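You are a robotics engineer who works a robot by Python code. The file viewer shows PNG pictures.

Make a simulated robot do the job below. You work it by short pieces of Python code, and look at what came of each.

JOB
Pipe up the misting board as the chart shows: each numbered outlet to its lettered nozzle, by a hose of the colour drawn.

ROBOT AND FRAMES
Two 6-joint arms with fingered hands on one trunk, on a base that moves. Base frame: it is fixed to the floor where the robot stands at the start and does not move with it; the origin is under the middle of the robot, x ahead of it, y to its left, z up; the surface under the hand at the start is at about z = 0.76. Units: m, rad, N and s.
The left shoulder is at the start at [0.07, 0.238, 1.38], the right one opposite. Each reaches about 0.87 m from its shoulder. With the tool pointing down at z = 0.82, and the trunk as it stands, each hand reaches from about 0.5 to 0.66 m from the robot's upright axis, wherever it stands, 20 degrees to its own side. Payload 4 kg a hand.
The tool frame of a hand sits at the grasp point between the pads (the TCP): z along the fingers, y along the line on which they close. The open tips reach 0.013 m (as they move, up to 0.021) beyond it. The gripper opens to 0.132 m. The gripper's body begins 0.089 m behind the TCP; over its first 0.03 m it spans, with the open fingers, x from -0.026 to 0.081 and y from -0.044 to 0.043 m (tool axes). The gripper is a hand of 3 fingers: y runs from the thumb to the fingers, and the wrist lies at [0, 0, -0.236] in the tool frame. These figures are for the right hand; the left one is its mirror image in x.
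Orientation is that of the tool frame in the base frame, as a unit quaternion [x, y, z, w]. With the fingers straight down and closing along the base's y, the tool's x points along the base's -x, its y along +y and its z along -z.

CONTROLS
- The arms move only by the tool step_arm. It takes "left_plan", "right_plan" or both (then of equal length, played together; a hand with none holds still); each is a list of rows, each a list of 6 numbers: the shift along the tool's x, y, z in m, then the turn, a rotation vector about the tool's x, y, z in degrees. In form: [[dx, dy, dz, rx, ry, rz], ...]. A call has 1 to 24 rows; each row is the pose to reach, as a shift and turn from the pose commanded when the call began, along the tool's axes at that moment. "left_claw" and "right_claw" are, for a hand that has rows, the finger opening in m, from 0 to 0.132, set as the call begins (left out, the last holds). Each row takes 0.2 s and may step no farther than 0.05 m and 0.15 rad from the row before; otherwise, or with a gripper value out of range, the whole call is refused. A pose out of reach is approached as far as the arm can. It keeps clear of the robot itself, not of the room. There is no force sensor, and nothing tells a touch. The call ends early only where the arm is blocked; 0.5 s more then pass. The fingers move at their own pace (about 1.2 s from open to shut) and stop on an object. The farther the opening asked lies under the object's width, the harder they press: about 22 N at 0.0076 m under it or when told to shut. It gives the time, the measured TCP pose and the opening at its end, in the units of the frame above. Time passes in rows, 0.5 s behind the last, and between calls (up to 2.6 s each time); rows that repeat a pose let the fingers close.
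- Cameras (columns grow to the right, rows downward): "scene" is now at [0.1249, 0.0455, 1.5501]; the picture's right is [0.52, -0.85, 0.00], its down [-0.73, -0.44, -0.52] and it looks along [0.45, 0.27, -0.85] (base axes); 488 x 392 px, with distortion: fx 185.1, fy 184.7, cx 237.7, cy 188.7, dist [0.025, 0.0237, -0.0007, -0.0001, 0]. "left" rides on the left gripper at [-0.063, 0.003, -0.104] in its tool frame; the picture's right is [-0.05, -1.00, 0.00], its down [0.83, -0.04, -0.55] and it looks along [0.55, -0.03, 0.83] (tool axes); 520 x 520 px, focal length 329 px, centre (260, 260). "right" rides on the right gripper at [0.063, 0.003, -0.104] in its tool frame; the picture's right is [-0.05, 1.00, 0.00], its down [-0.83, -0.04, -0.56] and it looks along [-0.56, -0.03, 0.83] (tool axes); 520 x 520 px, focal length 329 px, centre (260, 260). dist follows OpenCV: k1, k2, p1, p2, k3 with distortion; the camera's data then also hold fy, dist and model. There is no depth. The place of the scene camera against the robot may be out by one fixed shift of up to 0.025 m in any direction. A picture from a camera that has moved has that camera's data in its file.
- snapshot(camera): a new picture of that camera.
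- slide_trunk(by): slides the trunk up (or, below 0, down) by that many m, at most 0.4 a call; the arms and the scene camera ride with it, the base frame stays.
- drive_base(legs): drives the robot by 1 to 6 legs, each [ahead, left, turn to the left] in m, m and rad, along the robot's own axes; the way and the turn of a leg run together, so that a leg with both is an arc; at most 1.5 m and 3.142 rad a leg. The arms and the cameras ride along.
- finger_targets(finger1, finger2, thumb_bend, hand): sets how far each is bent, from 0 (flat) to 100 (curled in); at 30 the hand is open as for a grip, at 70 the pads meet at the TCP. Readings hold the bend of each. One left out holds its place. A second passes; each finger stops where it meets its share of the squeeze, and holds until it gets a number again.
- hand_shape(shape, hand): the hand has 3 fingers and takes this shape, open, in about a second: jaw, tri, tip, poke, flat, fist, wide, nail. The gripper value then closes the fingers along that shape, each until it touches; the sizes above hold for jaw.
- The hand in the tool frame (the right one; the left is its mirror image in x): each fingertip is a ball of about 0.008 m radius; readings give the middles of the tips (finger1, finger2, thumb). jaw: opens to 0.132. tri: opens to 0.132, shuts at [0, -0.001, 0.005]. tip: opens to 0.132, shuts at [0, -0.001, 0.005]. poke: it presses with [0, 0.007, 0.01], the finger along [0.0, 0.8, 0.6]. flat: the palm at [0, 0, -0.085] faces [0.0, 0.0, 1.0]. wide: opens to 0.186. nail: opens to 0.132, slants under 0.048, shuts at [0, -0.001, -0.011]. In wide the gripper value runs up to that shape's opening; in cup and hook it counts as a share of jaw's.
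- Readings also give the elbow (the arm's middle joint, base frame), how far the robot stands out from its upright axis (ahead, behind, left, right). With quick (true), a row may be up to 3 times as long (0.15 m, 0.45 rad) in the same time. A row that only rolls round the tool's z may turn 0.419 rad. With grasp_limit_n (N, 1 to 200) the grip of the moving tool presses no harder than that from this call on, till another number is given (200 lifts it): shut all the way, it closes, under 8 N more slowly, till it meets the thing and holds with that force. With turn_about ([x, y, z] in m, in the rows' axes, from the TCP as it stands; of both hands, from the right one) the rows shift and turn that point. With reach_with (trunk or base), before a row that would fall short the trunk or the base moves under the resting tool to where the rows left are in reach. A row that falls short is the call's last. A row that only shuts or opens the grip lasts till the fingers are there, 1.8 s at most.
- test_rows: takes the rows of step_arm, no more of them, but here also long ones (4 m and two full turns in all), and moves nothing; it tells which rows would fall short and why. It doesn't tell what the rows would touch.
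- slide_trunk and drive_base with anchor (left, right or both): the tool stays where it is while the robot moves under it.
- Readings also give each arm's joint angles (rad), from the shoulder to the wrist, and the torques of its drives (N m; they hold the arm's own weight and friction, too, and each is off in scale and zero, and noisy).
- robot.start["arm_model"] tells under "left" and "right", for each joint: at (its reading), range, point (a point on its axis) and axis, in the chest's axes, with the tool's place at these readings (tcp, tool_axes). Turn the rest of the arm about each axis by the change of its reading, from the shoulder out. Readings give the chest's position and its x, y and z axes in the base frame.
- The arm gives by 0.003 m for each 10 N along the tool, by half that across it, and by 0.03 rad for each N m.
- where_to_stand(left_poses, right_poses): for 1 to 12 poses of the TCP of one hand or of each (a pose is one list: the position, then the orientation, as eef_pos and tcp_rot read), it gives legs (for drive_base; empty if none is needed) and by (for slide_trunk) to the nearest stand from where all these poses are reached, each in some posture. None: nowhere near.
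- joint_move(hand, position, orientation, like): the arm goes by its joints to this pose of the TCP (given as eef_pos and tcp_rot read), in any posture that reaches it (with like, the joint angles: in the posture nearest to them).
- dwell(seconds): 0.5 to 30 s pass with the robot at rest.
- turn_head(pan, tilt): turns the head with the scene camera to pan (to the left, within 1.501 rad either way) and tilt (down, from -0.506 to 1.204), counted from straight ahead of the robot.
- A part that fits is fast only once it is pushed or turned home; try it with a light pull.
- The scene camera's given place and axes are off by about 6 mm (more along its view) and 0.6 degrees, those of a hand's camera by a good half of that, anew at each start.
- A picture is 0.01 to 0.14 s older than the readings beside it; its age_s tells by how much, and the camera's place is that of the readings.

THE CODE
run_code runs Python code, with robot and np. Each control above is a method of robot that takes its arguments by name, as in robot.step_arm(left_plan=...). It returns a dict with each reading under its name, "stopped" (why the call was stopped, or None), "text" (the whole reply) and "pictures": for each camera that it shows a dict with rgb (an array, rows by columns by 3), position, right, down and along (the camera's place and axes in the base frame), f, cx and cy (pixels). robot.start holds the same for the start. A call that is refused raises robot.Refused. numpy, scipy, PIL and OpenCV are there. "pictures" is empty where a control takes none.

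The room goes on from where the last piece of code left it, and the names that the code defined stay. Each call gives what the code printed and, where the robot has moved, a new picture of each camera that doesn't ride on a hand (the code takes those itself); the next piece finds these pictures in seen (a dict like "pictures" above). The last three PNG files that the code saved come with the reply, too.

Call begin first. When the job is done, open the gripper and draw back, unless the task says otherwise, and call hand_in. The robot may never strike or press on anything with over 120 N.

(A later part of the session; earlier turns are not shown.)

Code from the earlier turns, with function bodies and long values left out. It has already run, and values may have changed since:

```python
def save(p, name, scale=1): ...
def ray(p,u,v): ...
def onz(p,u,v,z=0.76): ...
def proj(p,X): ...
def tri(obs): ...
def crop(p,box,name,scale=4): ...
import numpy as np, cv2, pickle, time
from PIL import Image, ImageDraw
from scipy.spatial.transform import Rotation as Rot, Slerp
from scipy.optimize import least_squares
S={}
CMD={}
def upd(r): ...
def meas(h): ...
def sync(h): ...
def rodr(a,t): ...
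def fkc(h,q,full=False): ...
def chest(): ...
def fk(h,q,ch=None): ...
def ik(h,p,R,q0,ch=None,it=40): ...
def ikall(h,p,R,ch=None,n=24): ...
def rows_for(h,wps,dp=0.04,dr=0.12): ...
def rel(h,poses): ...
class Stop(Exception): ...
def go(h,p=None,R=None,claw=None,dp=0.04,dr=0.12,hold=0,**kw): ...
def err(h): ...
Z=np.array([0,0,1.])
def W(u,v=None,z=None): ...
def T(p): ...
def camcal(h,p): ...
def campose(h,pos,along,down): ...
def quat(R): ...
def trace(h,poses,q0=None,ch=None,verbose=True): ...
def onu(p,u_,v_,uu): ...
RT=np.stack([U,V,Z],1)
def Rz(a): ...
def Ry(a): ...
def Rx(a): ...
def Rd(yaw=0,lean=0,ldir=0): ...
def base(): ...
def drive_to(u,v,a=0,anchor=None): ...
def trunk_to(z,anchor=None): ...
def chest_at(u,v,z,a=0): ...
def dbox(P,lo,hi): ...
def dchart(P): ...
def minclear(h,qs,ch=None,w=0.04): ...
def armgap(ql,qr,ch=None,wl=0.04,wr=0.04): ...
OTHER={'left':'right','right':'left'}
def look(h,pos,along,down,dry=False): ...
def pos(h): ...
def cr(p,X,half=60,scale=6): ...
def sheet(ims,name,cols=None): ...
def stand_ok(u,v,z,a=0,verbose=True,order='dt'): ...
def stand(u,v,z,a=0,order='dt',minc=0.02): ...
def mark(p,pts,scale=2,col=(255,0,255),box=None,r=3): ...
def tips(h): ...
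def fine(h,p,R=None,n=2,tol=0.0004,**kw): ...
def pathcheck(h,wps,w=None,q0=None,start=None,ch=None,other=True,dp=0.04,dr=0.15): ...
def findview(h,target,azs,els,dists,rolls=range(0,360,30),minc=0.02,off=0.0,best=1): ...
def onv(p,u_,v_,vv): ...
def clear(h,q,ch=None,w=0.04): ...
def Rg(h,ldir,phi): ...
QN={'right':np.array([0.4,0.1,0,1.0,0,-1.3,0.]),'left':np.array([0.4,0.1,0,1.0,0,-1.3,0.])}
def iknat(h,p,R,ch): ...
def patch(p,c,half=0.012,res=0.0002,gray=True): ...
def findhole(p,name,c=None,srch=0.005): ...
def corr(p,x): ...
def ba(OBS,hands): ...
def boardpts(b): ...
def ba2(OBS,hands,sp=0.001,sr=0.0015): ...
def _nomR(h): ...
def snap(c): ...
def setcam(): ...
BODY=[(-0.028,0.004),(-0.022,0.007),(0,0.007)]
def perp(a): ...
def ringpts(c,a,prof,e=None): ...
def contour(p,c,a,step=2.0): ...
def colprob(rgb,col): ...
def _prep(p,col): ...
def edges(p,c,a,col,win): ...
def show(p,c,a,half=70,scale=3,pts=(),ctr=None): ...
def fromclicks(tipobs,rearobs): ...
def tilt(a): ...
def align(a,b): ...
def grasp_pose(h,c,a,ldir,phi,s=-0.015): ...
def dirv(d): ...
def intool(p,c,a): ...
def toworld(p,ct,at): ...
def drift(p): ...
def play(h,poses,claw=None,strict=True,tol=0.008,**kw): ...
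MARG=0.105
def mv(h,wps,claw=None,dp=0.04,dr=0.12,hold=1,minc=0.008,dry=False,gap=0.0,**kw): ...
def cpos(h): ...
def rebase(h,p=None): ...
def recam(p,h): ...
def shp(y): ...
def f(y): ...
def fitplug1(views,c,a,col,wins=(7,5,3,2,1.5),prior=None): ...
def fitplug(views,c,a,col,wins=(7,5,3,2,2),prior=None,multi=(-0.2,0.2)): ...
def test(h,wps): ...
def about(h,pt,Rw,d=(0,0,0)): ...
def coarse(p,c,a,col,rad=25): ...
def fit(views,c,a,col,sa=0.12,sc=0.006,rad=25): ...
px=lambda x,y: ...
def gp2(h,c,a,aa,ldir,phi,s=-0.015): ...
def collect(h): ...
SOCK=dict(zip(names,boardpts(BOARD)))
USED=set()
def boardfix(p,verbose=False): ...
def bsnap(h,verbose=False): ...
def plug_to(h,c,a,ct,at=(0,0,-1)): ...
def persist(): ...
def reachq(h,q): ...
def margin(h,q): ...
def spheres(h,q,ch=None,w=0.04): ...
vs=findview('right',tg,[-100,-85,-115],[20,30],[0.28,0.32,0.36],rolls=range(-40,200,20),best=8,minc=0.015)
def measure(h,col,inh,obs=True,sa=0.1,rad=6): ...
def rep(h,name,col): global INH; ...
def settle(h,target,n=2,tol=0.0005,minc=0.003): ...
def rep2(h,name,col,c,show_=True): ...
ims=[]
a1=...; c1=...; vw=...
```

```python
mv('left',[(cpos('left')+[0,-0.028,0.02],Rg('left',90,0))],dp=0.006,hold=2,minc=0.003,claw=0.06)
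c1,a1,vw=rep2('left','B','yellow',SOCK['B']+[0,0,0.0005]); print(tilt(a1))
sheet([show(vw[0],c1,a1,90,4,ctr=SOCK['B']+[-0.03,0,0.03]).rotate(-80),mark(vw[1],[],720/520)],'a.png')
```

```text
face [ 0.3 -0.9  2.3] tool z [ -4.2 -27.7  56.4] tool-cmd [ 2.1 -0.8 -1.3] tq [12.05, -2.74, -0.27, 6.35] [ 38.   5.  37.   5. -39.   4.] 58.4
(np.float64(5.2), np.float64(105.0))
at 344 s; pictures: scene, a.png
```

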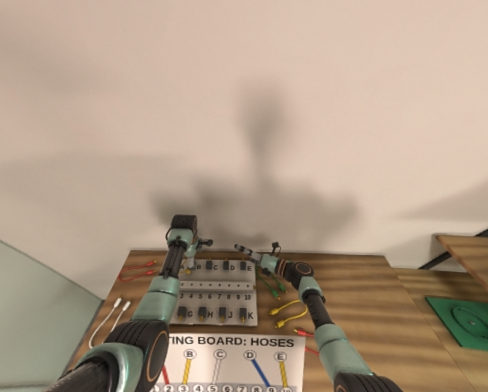

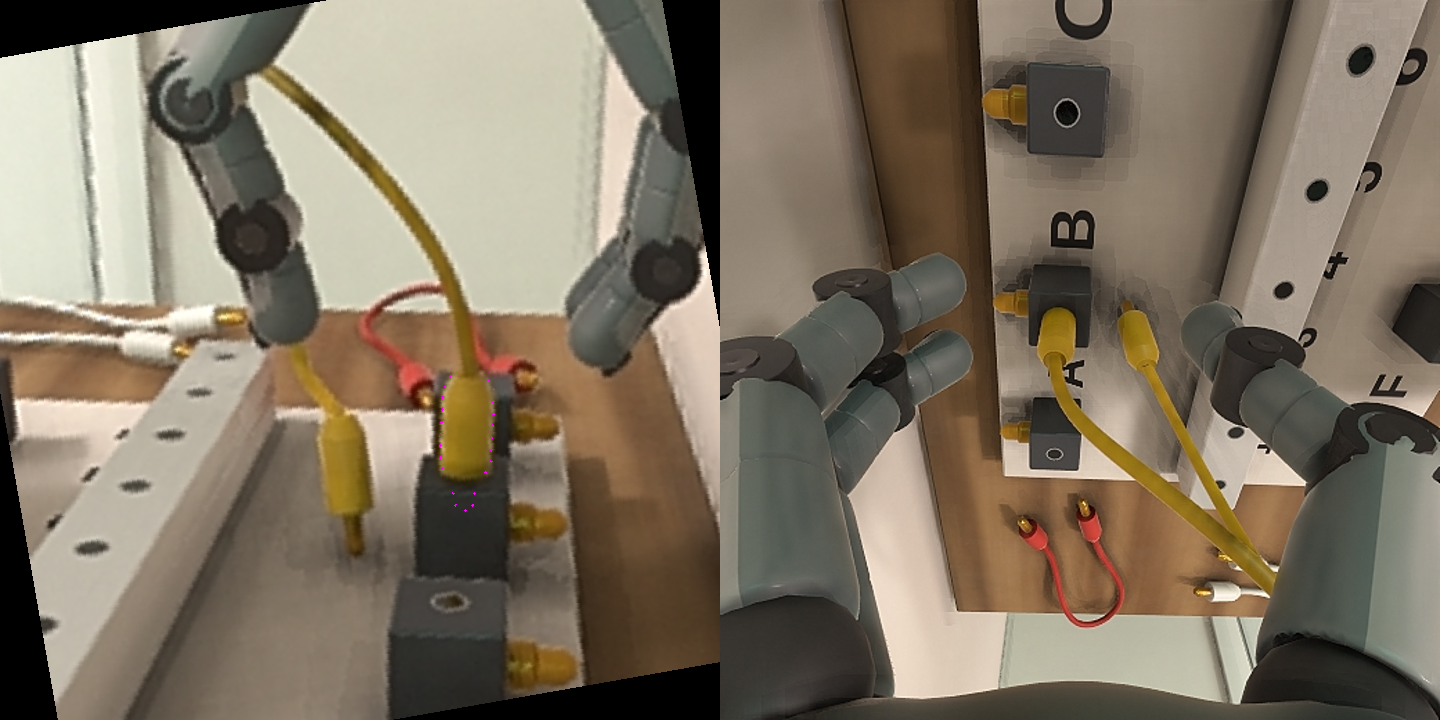

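```python
lib17=r'''
def seat(views,name,col,z0=0.001):
    c=SOCK[name]+[0,0,z0]
    for win in (5,3,2,2):
        Es=[]
        for p in views:
            E=edges(p,W(c),-Z,col,win); Es.append(E[E[:,4]==0])
        def f(x):
            RP=ringpts(W(c+x[:3]),-Z,BODY)
            return np.concatenate([((proj(p,RP)@E[:,2:4].T).max(0)-0.12-(E[:,:2]*E[:,2:4]).sum(1))*np.sqrt(E[:,5]) for p,E in zip(views,Es)]+[(c+x[:3]-SOCK[name])[:2]/0.0002,[x[2]/0.01]])
        s=least_squares(f,np.zeros(3),loss='soft_l1',f_scale=0.5,x_scale=0.001); c=c+s.x
    return c,[len(E) for E in Es]
'''
open('lib17.py','w').write(lib17); exec(lib17)
for v_ in (vw,vw[:1],vw[1:]): cs,n=seat(v_,'B','yellow'); print(((cs-SOCK['B'])*1000).round(1),n)
USED.add('B')
tipL=((1124-720)*520/720,299*520/720); rearL=((1146-720)*520/720,366*520/720)
m=proj(vw[0],W(SOCK['B']+[-0.03,0,0.03]))[0]; 
def unrot(x,y,ang,half,scale,m):
    t=np.radians(ang); c0=half*scale; dx,dy=x-c0,y-c0
    X=np.cos(t)*dx-np.sin(t)*dy; Y=np.sin(t)*dx+np.cos(t)*dy
    return int(m[0])-half+(X+c0)/scale-.5,int(m[1])-half+(Y+c0)/scale-.5
c2,a2=fromclicks([(vw[1],*tipL),(vw[0],*unrot(356,554,-80,90,4,m))],[(vw[1],*rearL),(vw[0],*unrot(340,416,-80,90,4,m))]); print(c2,a2)
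c2,a2,info=fit(vw,c2,a2,'yellow',rad=0); print(c2,a2,tilt(a2),info,c2+0.0138*a2)
sheet([show(p,c2,a2,45,5) for p in vw],'a.png')
```

```text
[ 0.4 -0.1  0.3] [27, 42]
[ 0.3 -0.   0.7] [27]
[ 0.4 -0.  -0.1] [42]
[0.7615 0.3428 0.7895] [ 0.1542 -0.2808 -0.9473]
[0.7612 0.3443 0.7887] [ 0.1373 -0.1929 -0.9716] (np.float64(13.7), np.float64(-55.0)) {'n': [37, 55], 'med': 0.31, 'score': 75.6, 'sh': array([-0.1, -0.1,  0. , -0. ])} [0.7631 0.3417 0.7753]
at 344 s; pictures: a.png
```

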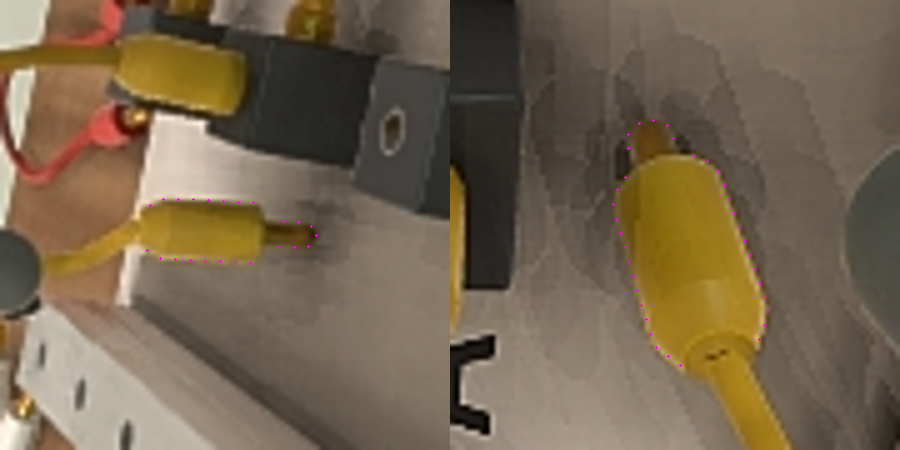

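```python
mv('left',[(cpos('left')+[0,0,0.05],None),((0.76,0.33,0.945),None)],dp=0.02)
aa=np.array([0.05,-0.17,-1]); 
g,R=gp2('left',c2,a2,aa,180,4,-0.016); print(g)
mv('left',[((0.76,0.355,0.945),Rg('left',135,0)),(g+[0,0.012,0.135],R)],claw=0.05,dr=0.1,hold=2)
vw=[bsnap('right'),bsnap('left')]
c2,a2,info=fit(vw,c2,a2,'yellow',rad=0); print(c2,a2,tilt(a2),info)
sheet([show(vw[0],c2,a2,100,3,ctr=SOCK['B']+[-0.04,0,0.05]).rotate(-80),show(vw[1],c2,a2,150,2)],'a.png')
```

```text
[0.7591 0.3462 0.8092]
[0.7615 0.3445 0.7892] [ 0.1515 -0.192  -0.9696] (np.float64(14.2), np.float64(-52.0)) {'n': [37, 29], 'med': 0.2, 'score': 58.2, 'sh': array([ 0.1,  0.3, -0.1, -0.1])}
at 349 s; pictures: scene, a.png
```

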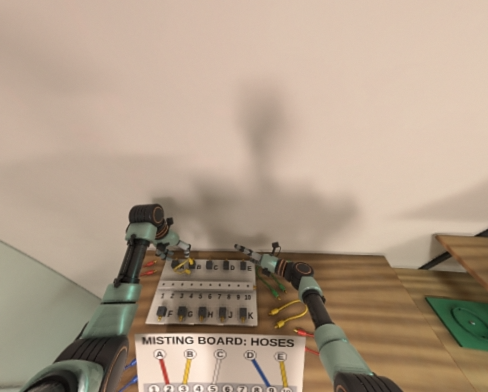

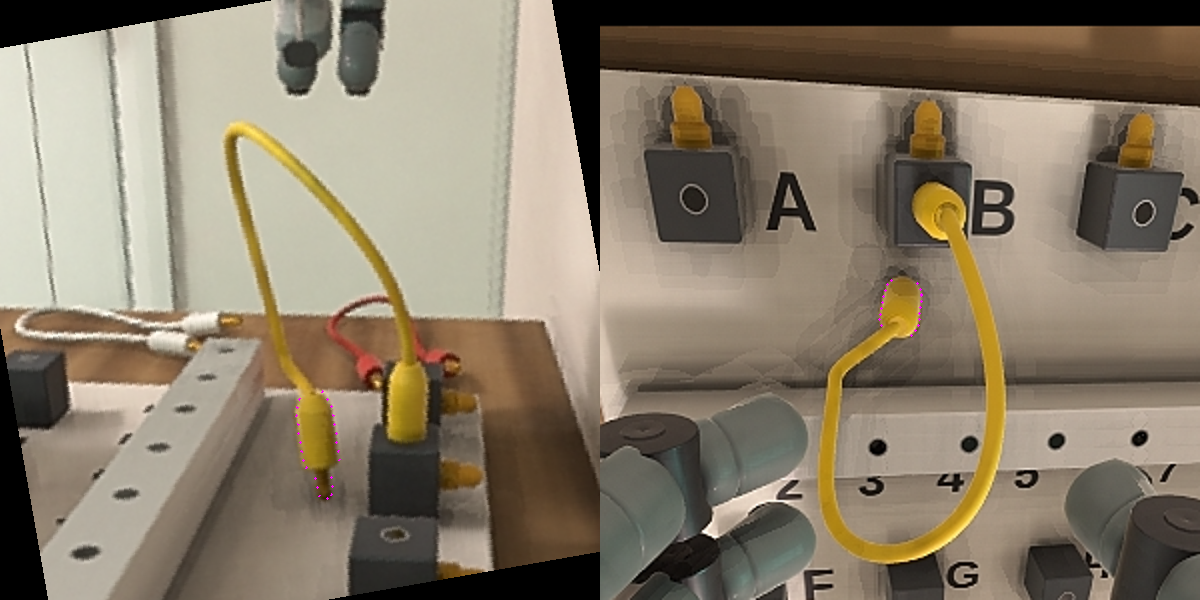

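```python
g,R=gp2('left',c2,a2,aa,180,4,-0.0165)
mv('left',[(g+[0,0.008,0.05],R),(g+[0,0,0.0],R)],dp=0.012,claw=0.05,hold=2,minc=0.003)
vw=[bsnap('right'),bsnap('left')]
c3,a3,info=fit(vw,c2,a2,'yellow',rad=8); print(c3,a3,tilt(a3),info,intool(vw[1],c3-0.0165*a3,a3))
sheet([show(vw[0],c3,a3,100,3,ctr=SOCK['B']+[-0.04,0,0.05]).rotate(-80),show(vw[1],c3,a3,150,2)],'a.png')
```

```text
[0.7624 0.3467 0.7889] [ 0.0916 -0.335  -0.9378] (np.float64(20.3), np.float64(-75.0)) {'n': [16, 71], 'med': 0.16, 'score': 77.8, 'sh': array([ 0.5,  0.5, -0. ,  0. ])} (array([-0.0004,  0.0061,  0.0027]), array([-0.1076, -0.1698,  0.9796]))
at 353 s; pictures: scene, a.png
```

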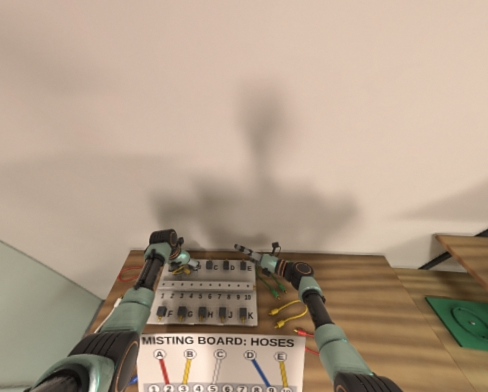

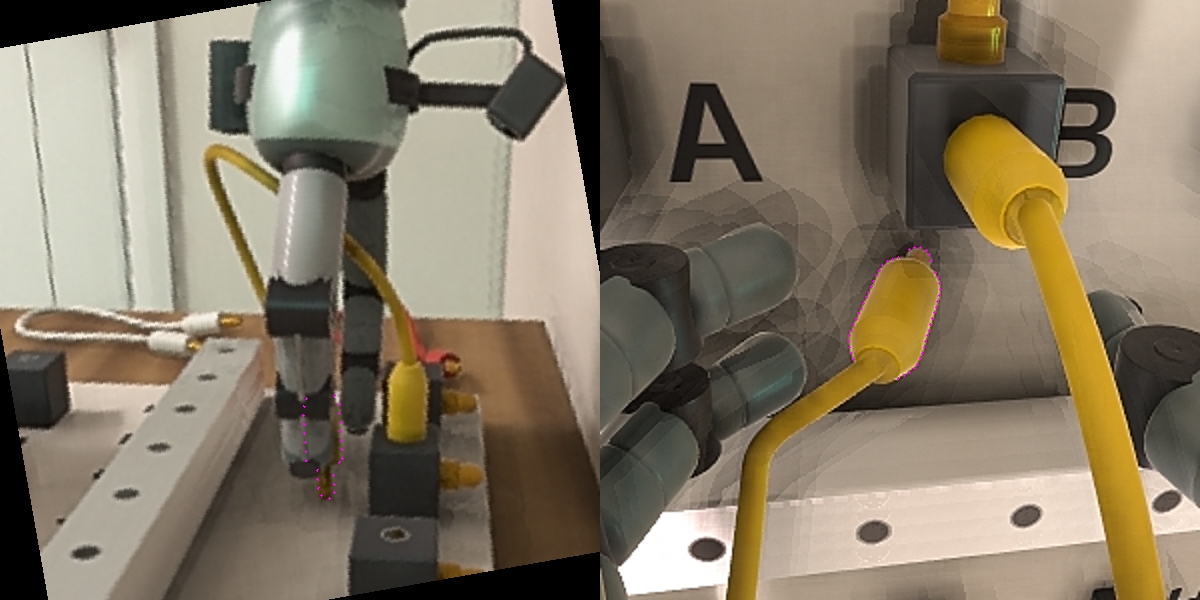

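```python
def tmove(h,d,**kw): return mv(h,[(cpos(h)+T(CMD[h][1]@np.array(d,float)),None)],**kw)
tmove('left',[0,0.003,-0.001],dp=0.004,hold=1,minc=0.003)
ims=[];cc,aa=c3,a3
for w in (0.02,0.011,0.0055):
    r=go('left',claw=w,hold=2,grasp_limit_n=20); G=bsnap('left')
    cc,aa,info=fit([G],cc,aa,'yellow',rad=8); print(w,S['left_width'],S['left_fingertips'],intool(G,cc-0.015*aa,aa),info)
    ims.append(show(G,cc,aa,60,4))
sheet(ims,'a.png')
```

```text
0.02 0.0143 [[-0.0115, 0.0148, 0.005], [0.0123, 0.014, 0.0047], [0.0002, -0.0142, 0.0029]] (array([0.004 , 0.0011, 0.0038]), array([-0.1095,  0.1052,  0.9884])) {'n': [67], 'med': 0.68, 'score': 30.4, 'sh': array([-0.1, -0. ])}
0.011 0.0097 [[-0.0121, 0.0119, 0.004], [0.0123, 0.014, 0.0047], [0.0005, -0.0125, 0.0035]] (array([0.0037, 0.0014, 0.0042]), array([-0.164 ,  0.1003,  0.9813])) {'n': [55], 'med': 0.32, 'score': 41.6, 'sh': array([0. , 0.1])}
0.0055 0.0085 [[-0.0119, 0.0085, 0.0046], [0.0118, 0.0132, 0.0044], [-0.0001, -0.011, 0.0035]] (array([0.0038, 0.0023, 0.0042]), array([-0.2288,  0.0874,  0.9695])) {'n': [51], 'med': 0.33, 'score': 33.0, 'sh': array([-0.,  0.])}
at 357 s; pictures: scene, a.png
```

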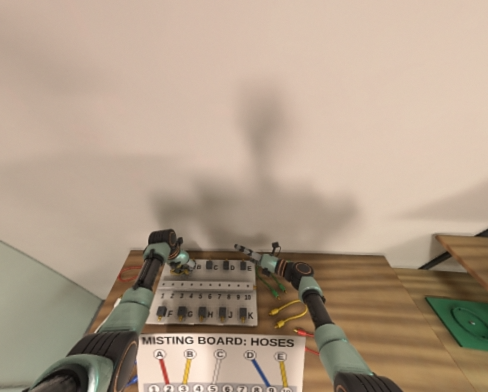

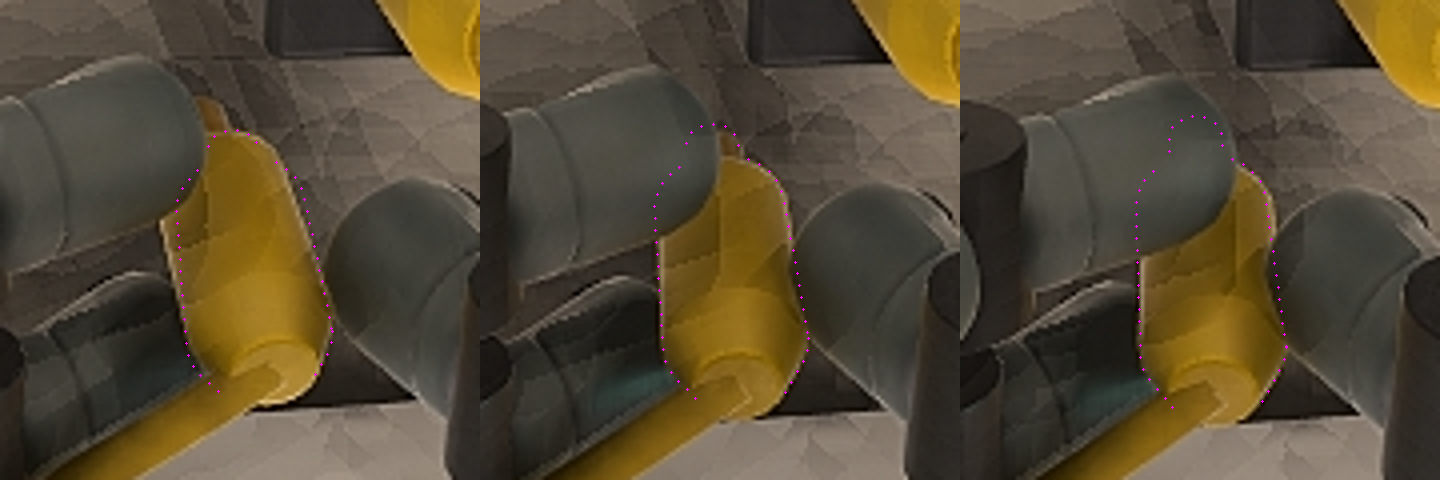

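```python
INH=intool(G,cc,aa)
mv('left',[(cpos('left')+[-0.003,0,0.05],None)],dp=0.008,hold=2,minc=0.003)
c1,a1,vw,info=measure('left','yellow',INH,sa=0.2); print(c1,a1,tilt(a1),info,intool(vw[-1],c1,a1)); INH=intool(vw[-1],c1,a1)
ims=[show(vw[0],c1,a1,40,5),show(vw[1],c1,a1,50,4)]
wp=plug_to('left',c1,a1,SOCK['3']+[0,0,0.028]); print(wp[0],test('left',[wp]))
mv('left',[wp],dp=0.01,dr=0.04,hold=2,minc=0.003)
c1,a1,vw=rep('left','3','yellow')
ims+=[show(vw[0],c1,a1,40,5,pts=[SOCK['3']]),show(vw[1],c1,a1,66,3,pts=[SOCK['3']])]
sheet(ims,'a.png')
```

```text
[0.7549 0.35   0.8392] [ 0.1654 -0.119  -0.979 ] (np.float64(11.8), np.float64(-36.0)) {'n': [20, 51], 'med': 0.27, 'score': 50.6, 'sh': array([-0.8, -0.2,  0.1, -0.1])} (array([0.0013, 0.0032, 0.0194]), array([-0.1805,  0.0522,  0.9822]))
[0.7104 0.3535 0.8541] every row is in reach
tip-sock [ 0.2 -0.4 14.3] tilt (np.float64(1.0), np.float64(24.0)) tool-cmd [ 0.1  0.3 -1.7] inh [ 1.2  3.1 19.4] [-0.2   0.05  0.98] tq [10.19, -0.51, -0.09, 5.85, 0.21, -0.28, -0.18] 0.0085 39.9
at 361 s; pictures: scene, a.png
```

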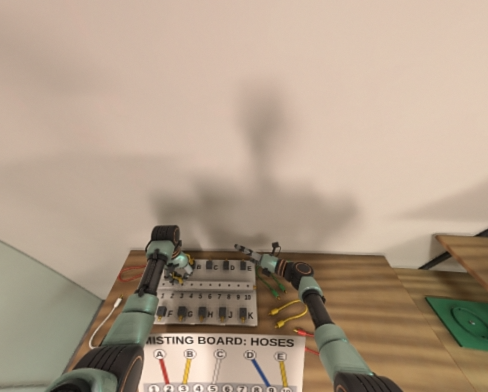

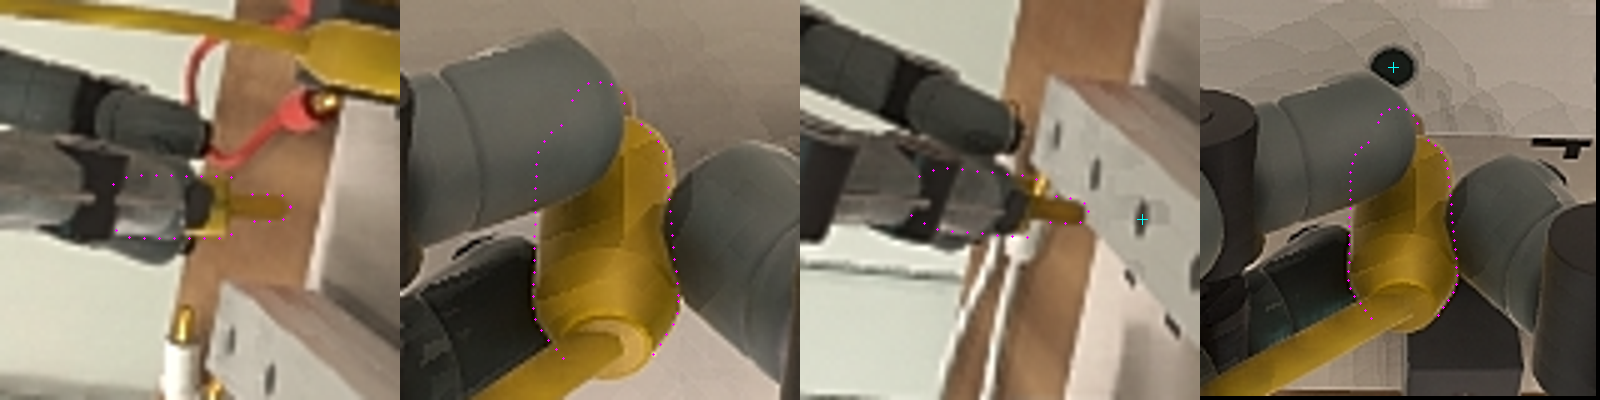

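```python
def lower(h,name,col,c,a,hgt,tiltfix=False):
    tip=c+0.0138*a
    if tiltfix: wp=plug_to(h,c,a,SOCK[name]+[0,0,hgt+0.0138])
    else: wp=(cpos(h)+SOCK[name]+[0,0,hgt]-tip,None)
    mv(h,[wp],dp=0.004,dr=0.03,hold=2,minc=0.003); return rep(h,name,col)
c1,a1,vw=lower('left','3','yellow',c1,a1,0.005)
c1,a1,vw=lower('left','3','yellow',c1,a1,0.002)
ims=[show(vw[0],c1,a1,33,6,pts=[SOCK['3']])]
tip=c1+0.0138*a1
if np.linalg.norm((tip-SOCK['3'])[:2])<0.0012:
    for dz in (0.005,0.005):
        mv('left',[(cpos('left')+[0,0,-dz],None)],dp=0.0025,hold=2,minc=0.003); c1,a1,vw=rep('left','3','yellow'); ims.append(show(vw[0],c1,a1,33,6,pts=[SOCK['3']]))
sheet(ims,'a.png')
```

```text
tip-sock [ 0.2 -0.3  5. ] tilt (np.float64(1.3), np.float64(-12.0)) tool-cmd [ 0.4  0.3 -1.7] inh [ 1.4  2.9 19.5] [-0.2   0.04  0.98] tq [10.23, 0.01, -0.44, 5.96, 0.15, -0.17, -0.16] 0.0085 40.6
tip-sock [ 0.2 -0.2  2.9] tilt (np.float64(0.8), np.float64(-145.0)) tool-cmd [ 0.8  0.2 -1.7] inh [ 1.3  2.8 18.6] [-0.17  0.04  0.98] tq [10.23, -0.28, -0.94, 6.07, 0.2, -0.21, -0.14] 0.0085 38.5
tip-sock [ 0.3  0.3 -2.9] tilt (np.float64(2.5), np.float64(-11.0)) tool-cmd [ 0.3  0.6 -1.8] inh [ 1.4  3.  19.2] [-0.22  0.04  0.97] tq [9.76, -0.89, -0.44, 6.45, 0.21, -0.17, -0.17] 0.0085 38.8
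tip-sock [-0.6  0.6 -7.4] tilt (np.float64(1.7), np.float64(-39.0)) tool-cmd [ 0.9  0.7 -0.4] inh [ 2.4  3.4 20.3] [-0.2   0.03  0.98] tq [9.04, -0.14, -0.29, 4.78, 0.08, 0.04, -0.16] 0.0067 26.1
at 365 s; pictures: scene, a.png
```

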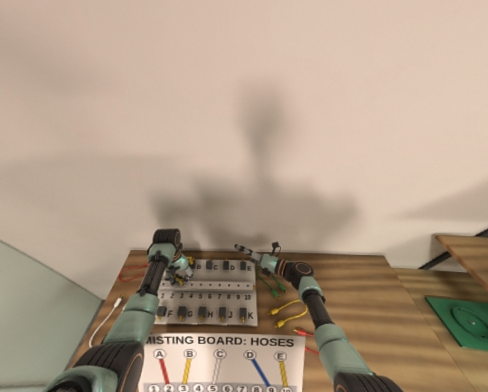

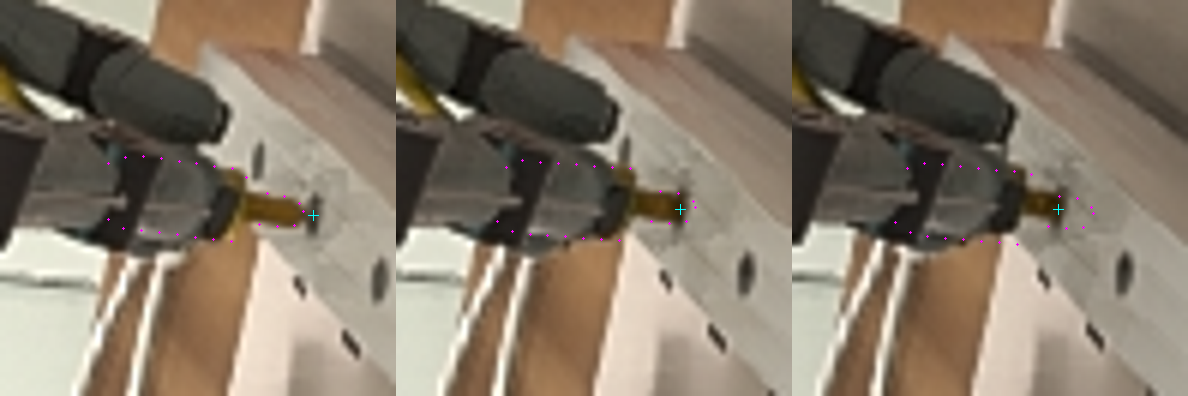

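```python
lib18=r'''
def toolz(h,name):
    G=bsnap(h); t=T(G['tool'][0]); return (t-SOCK[name])*1000,(t-cpos(h))*1000,G
def prepush(h,name,ldir,gap=0.006,open_=0.022):
    go(h,claw=open_,hold=2)
    R=Rg(h,ldir,0); tcp=SOCK[name]+[0,0,gap+0.028+0.007]-T(R@np.array([0,0.004,0.0047]))
    mv(h,[(cpos(h)+[0,0,0.008],None),(tcp+[0,0,0.002],R)],dp=0.005,dr=0.05,hold=2,minc=0.003); e=settle(h,tcp)
    upd(robot.finger_targets(finger1=71,finger2=71,thumb_bend=71,hand=h)); print('tips',(np.array(S[h+'_fingertips'])[:,1:]*1000).round().ravel())
def push(h,name,steps=(0.011,0.003,0.003,0.002,0.002)):
    t,d0,G=toolz(h,name)
    for dz in steps:
        mv(h,[(cpos(h)+[0,0,-dz],None)],dp=0.002,hold=2,minc=0.003); t,d,G=toolz(h,name)
        print('tool',t.round(1),'defl',(d-d0).round(1),'tq',S[h+'_joint torques'][0],S[h+'_joint torques'][3],(np.array(S[h+'_fingertips'])[:,1:]*1000).round().ravel())
        if t[2]<27.5 or (d-d0)[2]>7.5: break
    return G
def unpush(h,open_=0.03):
    mv(h,[(cpos(h)+[0,0,0.013],None)],dp=0.004,hold=0,minc=0.003); go(h,claw=open_,hold=2)
'''
open('lib18.py','w').write(lib18); exec(lib18)
mv('left',[(cpos('left')+[0,0,-0.0015],None)],dp=0.0025,hold=1,minc=0.003)
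prepush('left','3',180); G=push('left','3'); O=bsnap('right')
unpush('left',0.04)
mv('left',[(cpos('left')+[0.02,0,0.02],None)],dp=0.006,hold=2,minc=0.003)
vw=[bsnap('right'),bsnap('left')]
for v_ in (vw,vw[:1],vw[1:]): cs,n=seat(v_,'3','yellow'); print(((cs-SOCK['3'])*1000).round(1),n)
sheet([show(O,SOCK['3'],-Z,40,5),show(G,SOCK['3'],-Z,66,3),show(vw[0],cs,-Z,40,5),show(vw[1],cs,-Z,66,3)],'a.png')
```

```text
tips [ 7.  4.  6.  4. -8.  3.]
tool [ 1.1 -3.9 37.1] defl [1.1 0.4 2. ] tq 6.67 4.64 [ 6.  4.  6.  4. -8.  3.]
tool [ 1.2 -4.4 36. ] defl [ 1.3 -0.1  3.9] tq 4.46 3.84 [ 6.  5.  7.  3. -8.  5.]
tool [ 0.7 -4.2 34.3] defl [0.7 0.1 5.2] tq 5.85 3.48 [ 7.  5.  4.  6. -7.  3.]
tool [ 0.6 -4.6 31.4] defl [ 0.6 -0.4  4.3] tq 5.2 3.56 [ 8.  4.  6.  5. -7.  3.]
tool [ 0.4 -4.3 30.4] defl [ 0.4 -0.1  5.3] tq 5.08 2.5 [ 8.  4.  5.  5. -7.  3.]
[ 0.1  0.4 -0.1] [25, 40]
[ 0.2  0.  -0.1] [25]
[ 0.   0.4 -0.2] [40]
at 381 s; pictures: scene, a.png
```

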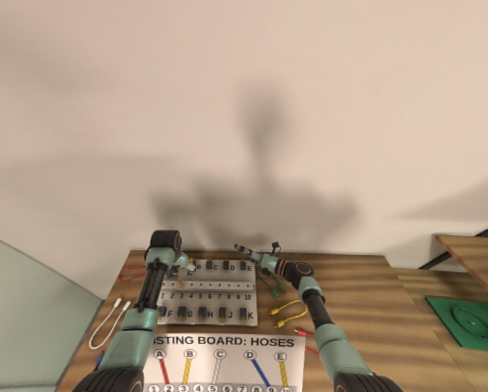

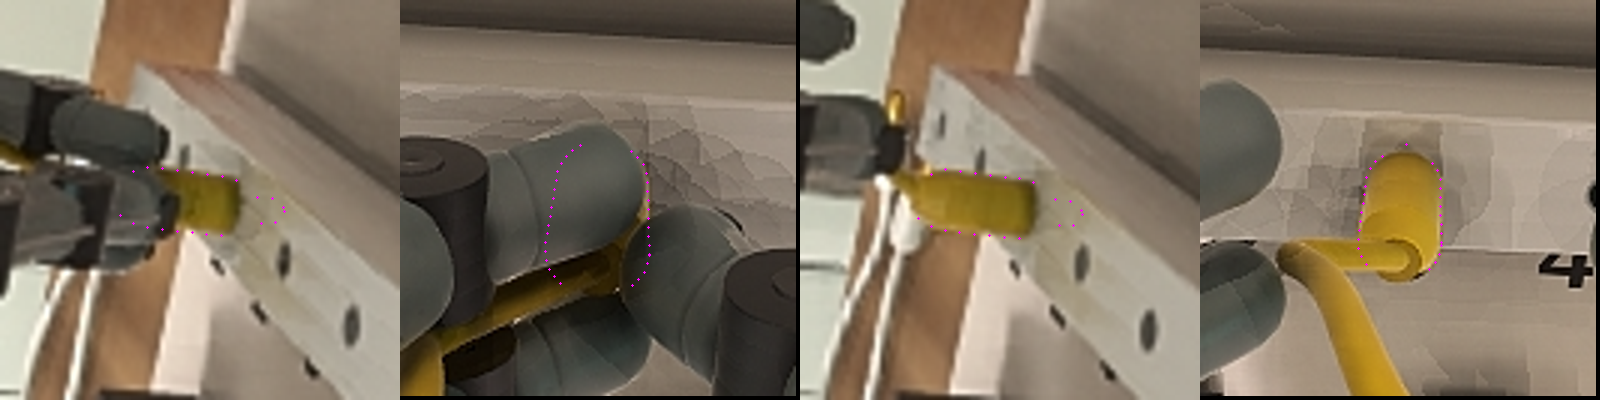

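```python
USED.add('3'); persist()
go('left',claw=0.08,hold=2)
mv('left',[(cpos('left')+[0.0,0,0.09],None)],dp=0.012,hold=2)
vw=[bsnap('right'),bsnap('left')]
sheet([show(vw[0],None,None,100,3,ctr=SOCK['B']+[-0.04,0,0.05]).rotate(-80),mark(vw[1],[],600/520)],'a.png')
```

```text
left err 0.0000 margin 0.09 clear 0.014 chart armgap 0.132 q [ 0.12 -0.03  0.    1.79 -0.03 -1.91  1.56]
Traceback (most recent call last):
  File "code89", line 4, in <module>
    mv('left',[(cpos('left')+[0.0,0,0.09],None)],dp=0.012,hold=2)
    ~~^^^^^^^^^^^^^^^^^^^^^^^^^^^^^^^^^^^^^^^^^^^^^^^^^^^^^^^^^^^
Stop: plan refused
at 383 s; pictures: scene
```

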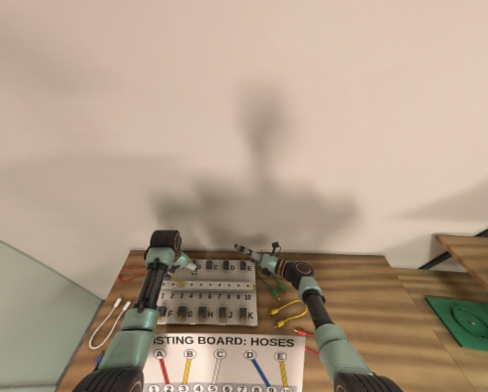

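```python
mv('left',[(cpos('left')+[0.0,0,0.05],None),(cpos('left')+[0.02,0,0.10],Rd(0,15,0))],dp=0.012,hold=2)
vw=[bsnap('right'),bsnap('left')]
sheet([show(vw[0],None,None,100,3,ctr=SOCK['B']+[-0.04,0,0.05]).rotate(-80),mark(vw[1],[],600/520)],'a.png')
```

```text
at 385 s; pictures: scene, a.png
```

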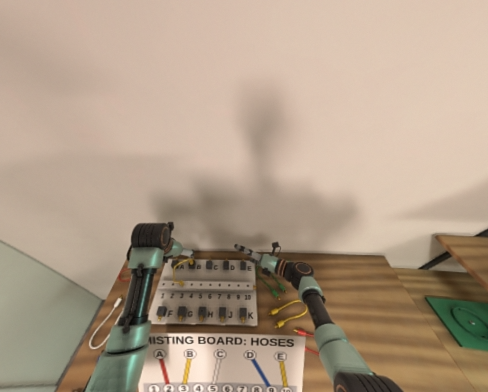

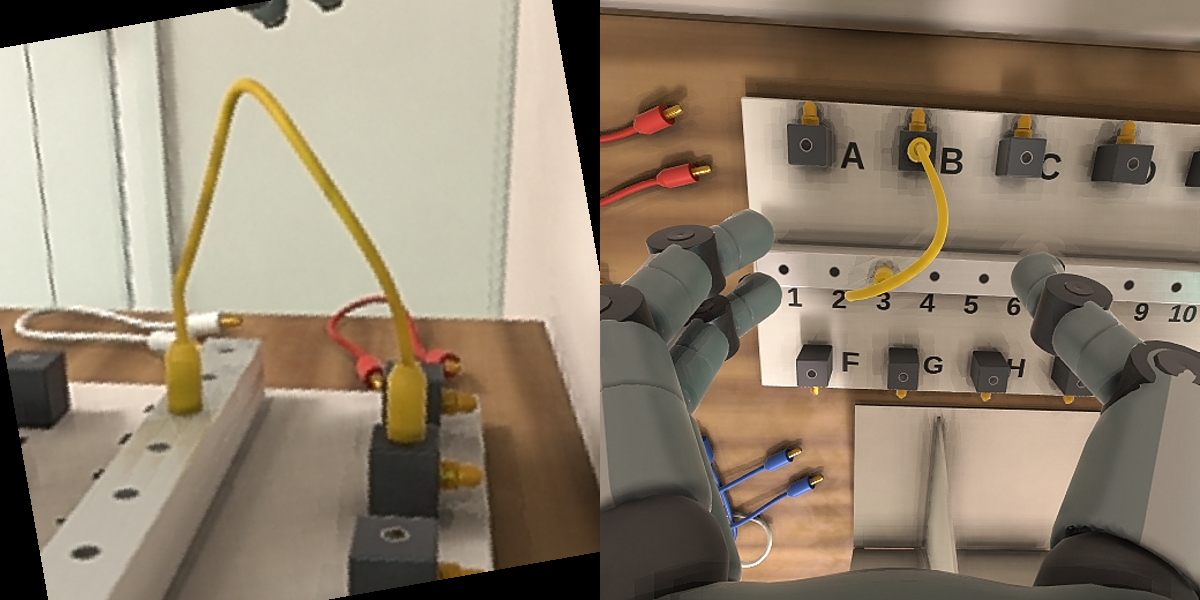

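```python
mv('left',[((0.73,0.37,0.975),Rg('left',135,0)),((0.72,0.36,0.97),Rg('left',90,0))],dr=0.1,hold=2)
ims=[];FK_={}
for b in (0,15,30,45,60,72,85,100):
    upd(robot.finger_targets(finger1=b,finger2=b,thumb_bend=(100 if b<60 else 30) if b not in (0,100) else 30,hand='left'))
    O=snap('right'); G=snap('left'); FK_[b]=(O,G); print(b,S['left_bend'],S['left_fingertips'])
    ims.append(show(O,None,None,80,2.4,ctr=pos('left')+[0.01,0,0.03]).rotate(-80))
sheet(ims,'a.png',cols=4)
```

```text
left err 0.0000 margin 0.04 clear 0.044 chart armgap 0.133 q [ 0.12  0.    0.    1.84  0.   -1.96 -0.01]
Traceback (most recent call last):
  File "code91", line 2, in <module>
    mv('left',[((0.73,0.37,0.975),Rg('left',135,0)),((0.72,0.36,0.97),Rg('left',90,0))],dr=0.1,hold=2)
    ~~^^^^^^^^^^^^^^^^^^^^^^^^^^^^^^^^^^^^^^^^^^^^^^^^^^^^^^^^^^^^^^^^^^^^^^^^^^^^^^^^^^^^^^^^^^^^^^^^
Stop: plan refused
at 385 s; pictures: none, as the robot has not moved
```

```python
trunk_to(1.47); rebase('left'); rebase('right')
mv('left',[((0.75,0.37,0.985),Rg('left',135,0)),((0.75,0.36,0.975),Rg('left',90,0))],dr=0.1,hold=2)
ims=[];FK_={}
for b in (0,15,30,45,60,72,85,100):
    upd(robot.finger_targets(finger1=b,finger2=b,thumb_bend={0:0,15:100,30:100,45:85,60:30,72:15,85:30,100:30}[b],hand='left'))
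    O=snap('right'); G=snap('left'); FK_[b]=(O,G); print(b,S['left_bend'],S['left_fingertips'])
    ims.append(show(O,None,None,90,2.1,ctr=pos('left')+[0.0,0,0.03]).rotate(-80))
sheet(ims,'a.png',cols=4)
```

```text
0 [20.0, 19.0, 33.0] [[-0.0115, 0.0854, -0.0031], [0.0112, 0.0862, -0.0036], [0.0007, -0.0785, -0.0004]]
15 [15.0, 15.0, 36.0] [[-0.0128, 0.0889, -0.0023], [0.0123, 0.0894, -0.0027], [-0.0002, -0.0138, 0.0068]]
30 [30.0, 30.0, 97.0] [[-0.0125, 0.0738, 0.0055], [0.0116, 0.0731, 0.005], [0.0005, 0.0268, -0.0302]]
45 [39.0, 41.0, 85.0] [[-0.0119, 0.0589, 0.0064], [0.0118, 0.0555, 0.0059], [0.0006, 0.0157, -0.0131]]
60 [60.0, 60.0, 54.0] [[-0.0121, 0.0248, 0.0052], [0.0117, 0.0251, 0.0052], [-0.0006, -0.0477, 0.0082]]
72 [72.0, 72.0, 34.0] [[-0.0127, 0.0049, 0.0032], [0.0128, 0.0045, 0.0031], [-0.0002, -0.08, 0.0023]]
85 [84.0, 83.0, 29.0] [[-0.0121, -0.013, -0.0152], [0.0122, -0.0133, -0.0142], [0.0001, -0.0778, 0.0035]]
100 [97.0, 96.0, 21.0] [[-0.012, -0.0229, -0.0383], [0.0128, -0.0232, -0.037], [0.0, -0.075, 0.0037]]
at 401 s; pictures: scene, a.png
```

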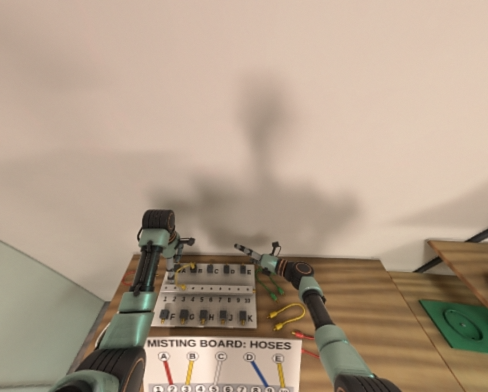

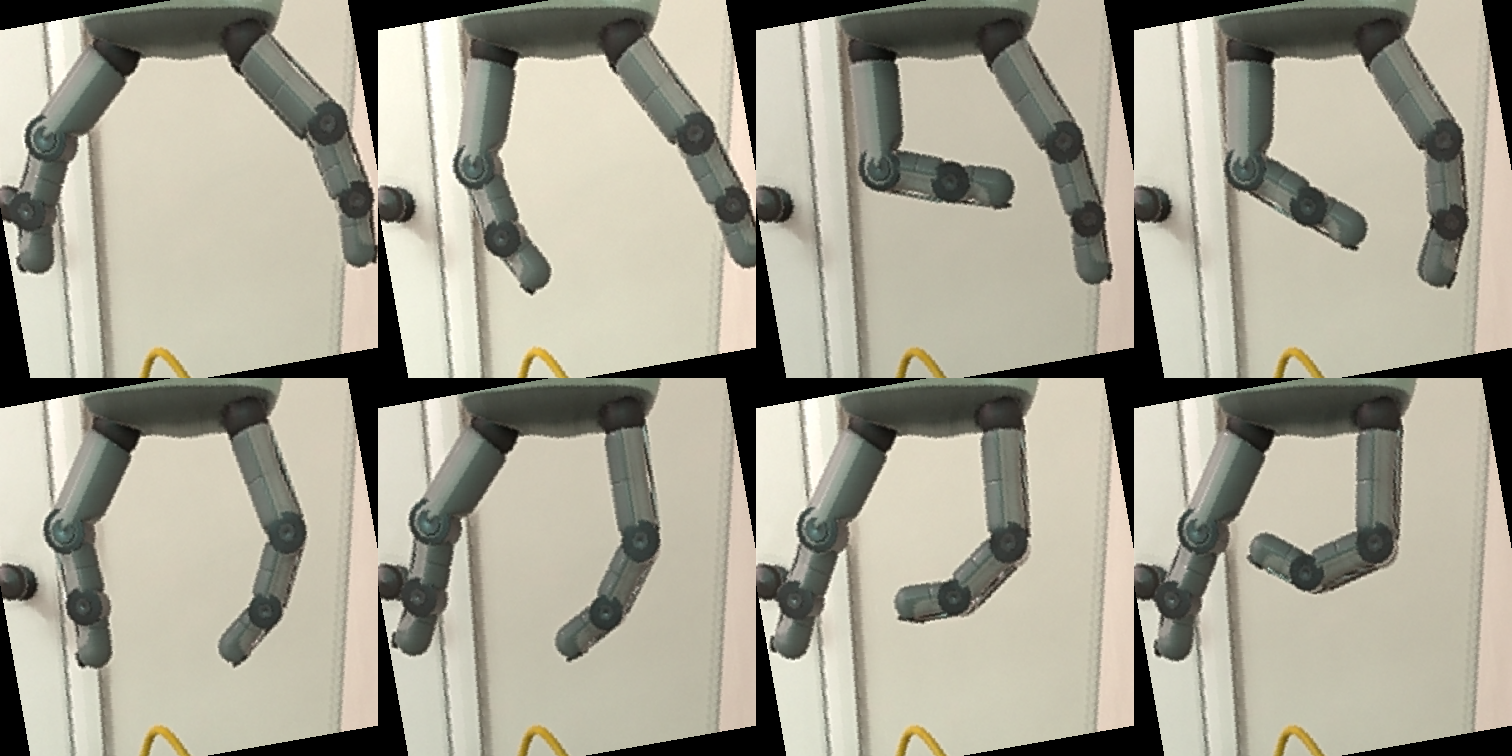

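```python
upd(robot.hand_shape(shape='wide',hand='left'))
mv('left',[((0.74,0.36,1.0),Rg('left',135,5)),((0.72,0.38,1.10),Rd(0,35,0))],dr=0.1)
mv('right',[((0.76,0.0,1.05),Rd(-150,45,40)),((0.72,-0.12,1.12),Rd(-180,45,0))],dr=0.1)
stand(0.24,0.30,1.47); rebase('left'); rebase('right')
A1=look('left',(0.70,0.57,1.13),(0.15,0,-1),(-1,0,0))
vs=findview('left',(0.46,0.55,0.765),[0,30,-30],[80,70,88],[0.36,0.40,0.33],rolls=[180,160,200,140,220])
print([{k:np.round(v[k],2) for k in ('az','el','d','roll')} for v in vs])
mv('left',[(vs[0]['p'],vs[0]['R'])],hold=2); A2=snap('left')
def topview(p,u0,u1,v0,v1,z=0.766,res=0.0005,grid=0.05):
    us=np.arange(u1,u0,-res); vs_=np.arange(v1,v0,-res); A,B=np.meshgrid(us,vs_,indexing='ij')
    uv=proj(p,np.stack([A,B,np.full_like(A,z)],-1).reshape(-1,3)@RT.T).reshape(len(us),len(vs_),2).astype(np.float32)
    im=Image.fromarray(cv2.remap(p['rgb'],uv[...,0],uv[...,1],cv2.INTER_CUBIC)); d=ImageDraw.Draw(im)
    for u in np.arange(np.ceil(u0/grid)*grid,u1,grid):
        y=int((u1-u)/res); d.text((2,y-5),'%.2f'%u,fill=(0,255,255))
        for v in np.arange(np.ceil(v0/grid)*grid,v1,grid):
            x=int((v1-v)/res); d.line([x-3,y,x+3,y],fill=(0,255,255)); d.line([x,y-3,x,y+3],fill=(0,255,255))
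    for v in np.arange(np.ceil(v0/grid)*grid,v1,grid): d.text((int((v1-v)/res)-10,2),'%.2f'%v,fill=(0,255,255))
    return im
sheet([topview(A1,0.55,0.9,0.38,0.72),topview(A2,0.30,0.65,0.38,0.72)],'a.png')
```

```text
left err 0.0000 margin 0.05 clear 0.022 wall armgap 0.121 q [-0.24  0.19  0.    2.37  0.13 -1.51  1.7 ]
Traceback (most recent call last):
  File "code93", line 3, in <module>
    mv('left',[((0.74,0.36,1.0),Rg('left',135,5)),((0.72,0.38,1.10),Rd(0,35,0))],dr=0.1)
    ~~^^^^^^^^^^^^^^^^^^^^^^^^^^^^^^^^^^^^^^^^^^^^^^^^^^^^^^^^^^^^^^^^^^^^^^^^^^^^^^^^^^
Stop: plan refused
at 402 s; pictures: scene
```

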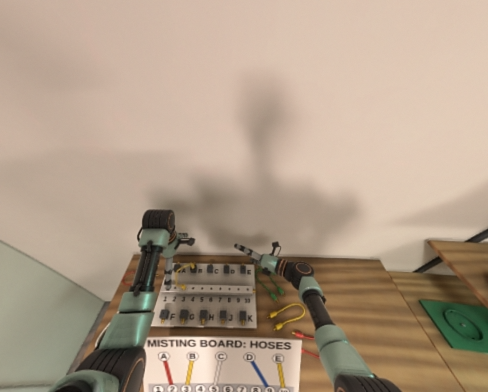

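```python
lib19=r'''
def goalq(h,p,R,ch=None,q0=None):
    q0=np.array(S[h+'_joint angles'] if q0 is None else q0,float); sols=[]
    for s in [q0]+[np.r_[QN[h][:6],q7] for q7 in(0,2.2,-2.2)]:
        q,e=ik(h,p,R,s,ch,it=30)
        if e<5e-4 and q[5]<-0.15 and abs(q[4])<2.1 and q[1]<1.3 and margin(h,q)>=MARG: sols.append(q)
    return min(sols,key=lambda q:np.abs(q-q0).sum()) if sols else None
def qpath(h,qs_):
    out=[]
    for a,b in zip(qs_[:-1],qs_[1:]):
        n=max(2,int(np.ceil(np.abs(b-a).max()/0.04)))
        out+=[a+(b-a)*t for t in np.linspace(0,1,n+1)[1:]]
    return out
def archclear(A,floor):
    P=A[:,:3]; return (dbox(P,(0.59,0.06,0.7),(0.82,0.46,floor))-A[:,3]).min()
def goto(h,p,R,floor=0.945,claw=None,dry=False,minc=0.012,dp=0.035,dr=0.12,hang=0.0,via=None):
    q0=np.array(S[h+'_joint angles'],float); qg=goalq(h,W(p),R)
    if qg is None:
        print('no IK for goal',[q.round(2) for q in ikall(h,W(p),R,n=6)])
        if dry: return False
        raise Stop('no ik')
    wd=max(S[h+'_width'],claw or 0); o=OTHER[h]; B=spheres(o,S[o+'_joint angles'],None,S[o+'_width'])
    def ev(q):
        A=spheres(h,q,None,wd); g=(np.linalg.norm(A[:,None,:3]-B[None,:,:3],axis=2)-A[:,None,3]-B[None,:,3]).min()
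        tipz=A[:,2].min()-0.775-hang
        return np.array([min(clear(h,q,None,wd).values()),g-0.02,archclear(A,floor+hang),tipz])
    e0,e1=ev(q0),ev(qg); lim=np.minimum(np.minimum(e0,e1)-0.004,[minc,0.01,0.005,0.01])
    if e1[0]<0.003 or e1[1]<0:
        print('goal not clear',e1,clear(h,qg,None,wd))
        if dry: return False
        raise Stop('goal')
    mid=(q0+qg)/2; cands=[[q0,qg]]; rs=np.random.RandomState(1)
    for d in ([0,0,0,.25,0,0,0],[0,0,0,.3,0,.3,0],[.15,0,0,.2,0,0,0],[-.15,0,0,.45,0,.2,0],[0,.15,0,.3,0,.2,0]): cands.append([q0,mid+d,qg])
    for i in range(40):
        d=rs.randn(7)*[.2,.15,0,.3,.2,.25,0]; cands.append([q0,q0+(qg-q0)*.25+d,q0+(qg-q0)*.75+d,qg])
    for c in cands:
        if any(margin(h,q)<MARG for q in c[1:-1]): continue
        qs=qpath(h,c)
        if all((ev(q)>=lim).all() for q in qs[::3]): break
    else:
        print('no path',e0,e1)
        if dry: return False
        raise Stop('no path')
    if dry: print('ok',qg.round(2),e1); return True
    ps=[fk(h,q)[:2] for q in qs]; pa,Ra=fk(h,q0)[:2]; d0=CMD[h][0]-pa; r0=Rot.from_matrix(CMD[h][1]@Ra.T).as_rotvec(); n=len(ps); out=[]; last=CMD[h]
    ps=[(pp+d0*(1-(i+1)/n),Rot.from_rotvec(r0*(1-(i+1)/n)).as_matrix()@RR) for i,(pp,RR) in enumerate(ps)]; ps[-1]=(W(p),R)
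    for i,x in enumerate(ps):
        nx=ps[min(i+1,n-1)]
        if i==n-1 or np.linalg.norm(nx[0]-last[0])>dp or Rot.from_matrix(last[1].T@nx[1]).magnitude()>dr: out.append(x); last=x
    return play(h,out+out[-1:],claw)
def views_for(h,target,azs,els,dists,rolls=range(-60,300,20),minc=0.015,floor=None,gapmin=0.04,best=1,w=None):
    out=[]; o=OTHER[h]; B=spheres(o,S[o+'_joint angles'],None,S[o+'_width']); q0=np.array(S[h+'_joint angles']); w=S[h+'_width'] if w is None else w
    for d in dists:
      for el in els:
        for az in azs:
          n=Rz(az)@Ry(-el)@np.array([1.,0,0]); c=np.array(target)+d*n; dn0=-Z+n*n[2] if el<89 else Rz(az)@np.array([1.,0,0]); loc=[]
          for ro in rolls:
            dn=Rot.from_rotvec(-n*np.radians(ro)).apply(dn0); dn/=np.linalg.norm(dn)
            p,R=campose(h,W(c),W(-n),W(dn)); wr=p-0.236*R[:,2]; cc,Rc=chest(); lat=(Rc.T@(wr-cc))[1]*(1 if h=='left' else -1)
            if lat<0.13: continue
            q=goalq(h,p,R)
            if q is None or margin(h,q)<0.125: continue
            cl=min(clear(h,q,None,w).values()); A=spheres(h,q,None,w)
            if cl<minc or (floor and archclear(A,floor)<0.005) or (dbox(A[:,:3],(0.58,0.05,0.7),(0.83,0.47,0.81))-A[:,3]).min()<0.015 or (A[:,2]-A[:,3]).min()<0.795: continue
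            g=(np.linalg.norm(A[:,None,:3]-B[None,:,:3],axis=2)-A[:,None,3]-B[None,:,3]).min()
            if g>gapmin: loc.append(dict(p=T(p),R=R,az=az,el=el,d=d,roll=ro,q=q,clear=cl,gap=g))
          if loc: out.append(max(loc,key=lambda v:min(v['clear'],0.05)-0.01*np.abs(v['q']-q0).sum()))
          if len(out)>=best: return out
    return out
def view(h,target,azs,els,dists,floor=0.945,**kw):
    vs=views_for(h,target,azs,els,dists,**kw)
    if not vs: raise Stop('no view')
    v=vs[0]; print('view',h,{k:(round(float(v[k]),3)) for k in('az','el','d','roll','clear','gap')})
    goto(h,v['p'],v['R'],floor=floor); go(h,hold=1); p=bsnap(h); p['roll']=v['roll']; return p
def topview(p,u0,u1,v0,v1,z=0.766,res=0.0005,grid=0.05):
    us=np.arange(u1,u0,-res); vs_=np.arange(v1,v0,-res); A,B=np.meshgrid(us,vs_,indexing='ij')
    uv=proj(p,np.stack([A,B,np.full_like(A,z)],-1).reshape(-1,3)@RT.T).reshape(len(us),len(vs_),2).astype(np.float32)
    im=Image.fromarray(cv2.remap(p['rgb'],uv[...,0],uv[...,1],cv2.INTER_CUBIC)); d=ImageDraw.Draw(im)
    for u in np.arange(np.ceil(u0/grid)*grid,u1,grid):
        y=int((u1-u)/res); d.text((2,y-5),'%.2f'%u,fill=(0,255,255))
        for v in np.arange(np.ceil(v0/grid)*grid,v1,grid):
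            x=int((v1-v)/res); d.line([x-3,y,x+3,y],fill=(0,255,255)); d.line([x,y-3,x,y+3],fill=(0,255,255))
    for v in np.arange(np.ceil(v0/grid)*grid,v1,grid): d.text((int((v1-v)/res)-10,2),'%.2f'%v,fill=(0,255,255))
    return im
def upright(p,ctr,half=60,scale=3,c=None,a=None,pts=()):
    im=show(p,c,a,half,scale,pts=pts,ctr=ctr); d=proj(p,W(np.array(ctr)+[0,0,0.02]))[0]-proj(p,W(ctr))[0]
    return im.rotate(np.degrees(np.arctan2(d[0],-d[1])),Image.BICUBIC)
'''
open('lib19.py','w').write(lib19); exec(lib19)
goto('left',(0.75,0.38,1.08),Rd(0,35,0))
goto('right',(0.75,-0.12,1.10),Rd(-180,40,0))
stand(0.24,0.30,1.47); rebase('left'); rebase('right')
A1=view('left',(0.75,0.56,0.765),[180,150,210],[80,70],[0.33,0.37])
A2=view('left',(0.47,0.55,0.765),[0,30,60,90],[80,70,60],[0.33,0.37,0.42])
sheet([topview(A1,0.55,0.9,0.38,0.72),topview(A2,0.30,0.65,0.38,0.72)],'a.png')
```

```text
view left {'az': 180.0, 'el': 80.0, 'd': 0.33, 'roll': 0.0, 'clear': 0.135, 'gap': 0.311}
view left {'az': 0.0, 'el': 80.0, 'd': 0.33, 'roll': 180.0, 'clear': 0.058, 'gap': 0.355}
at 417 s; pictures: scene, a.png
```

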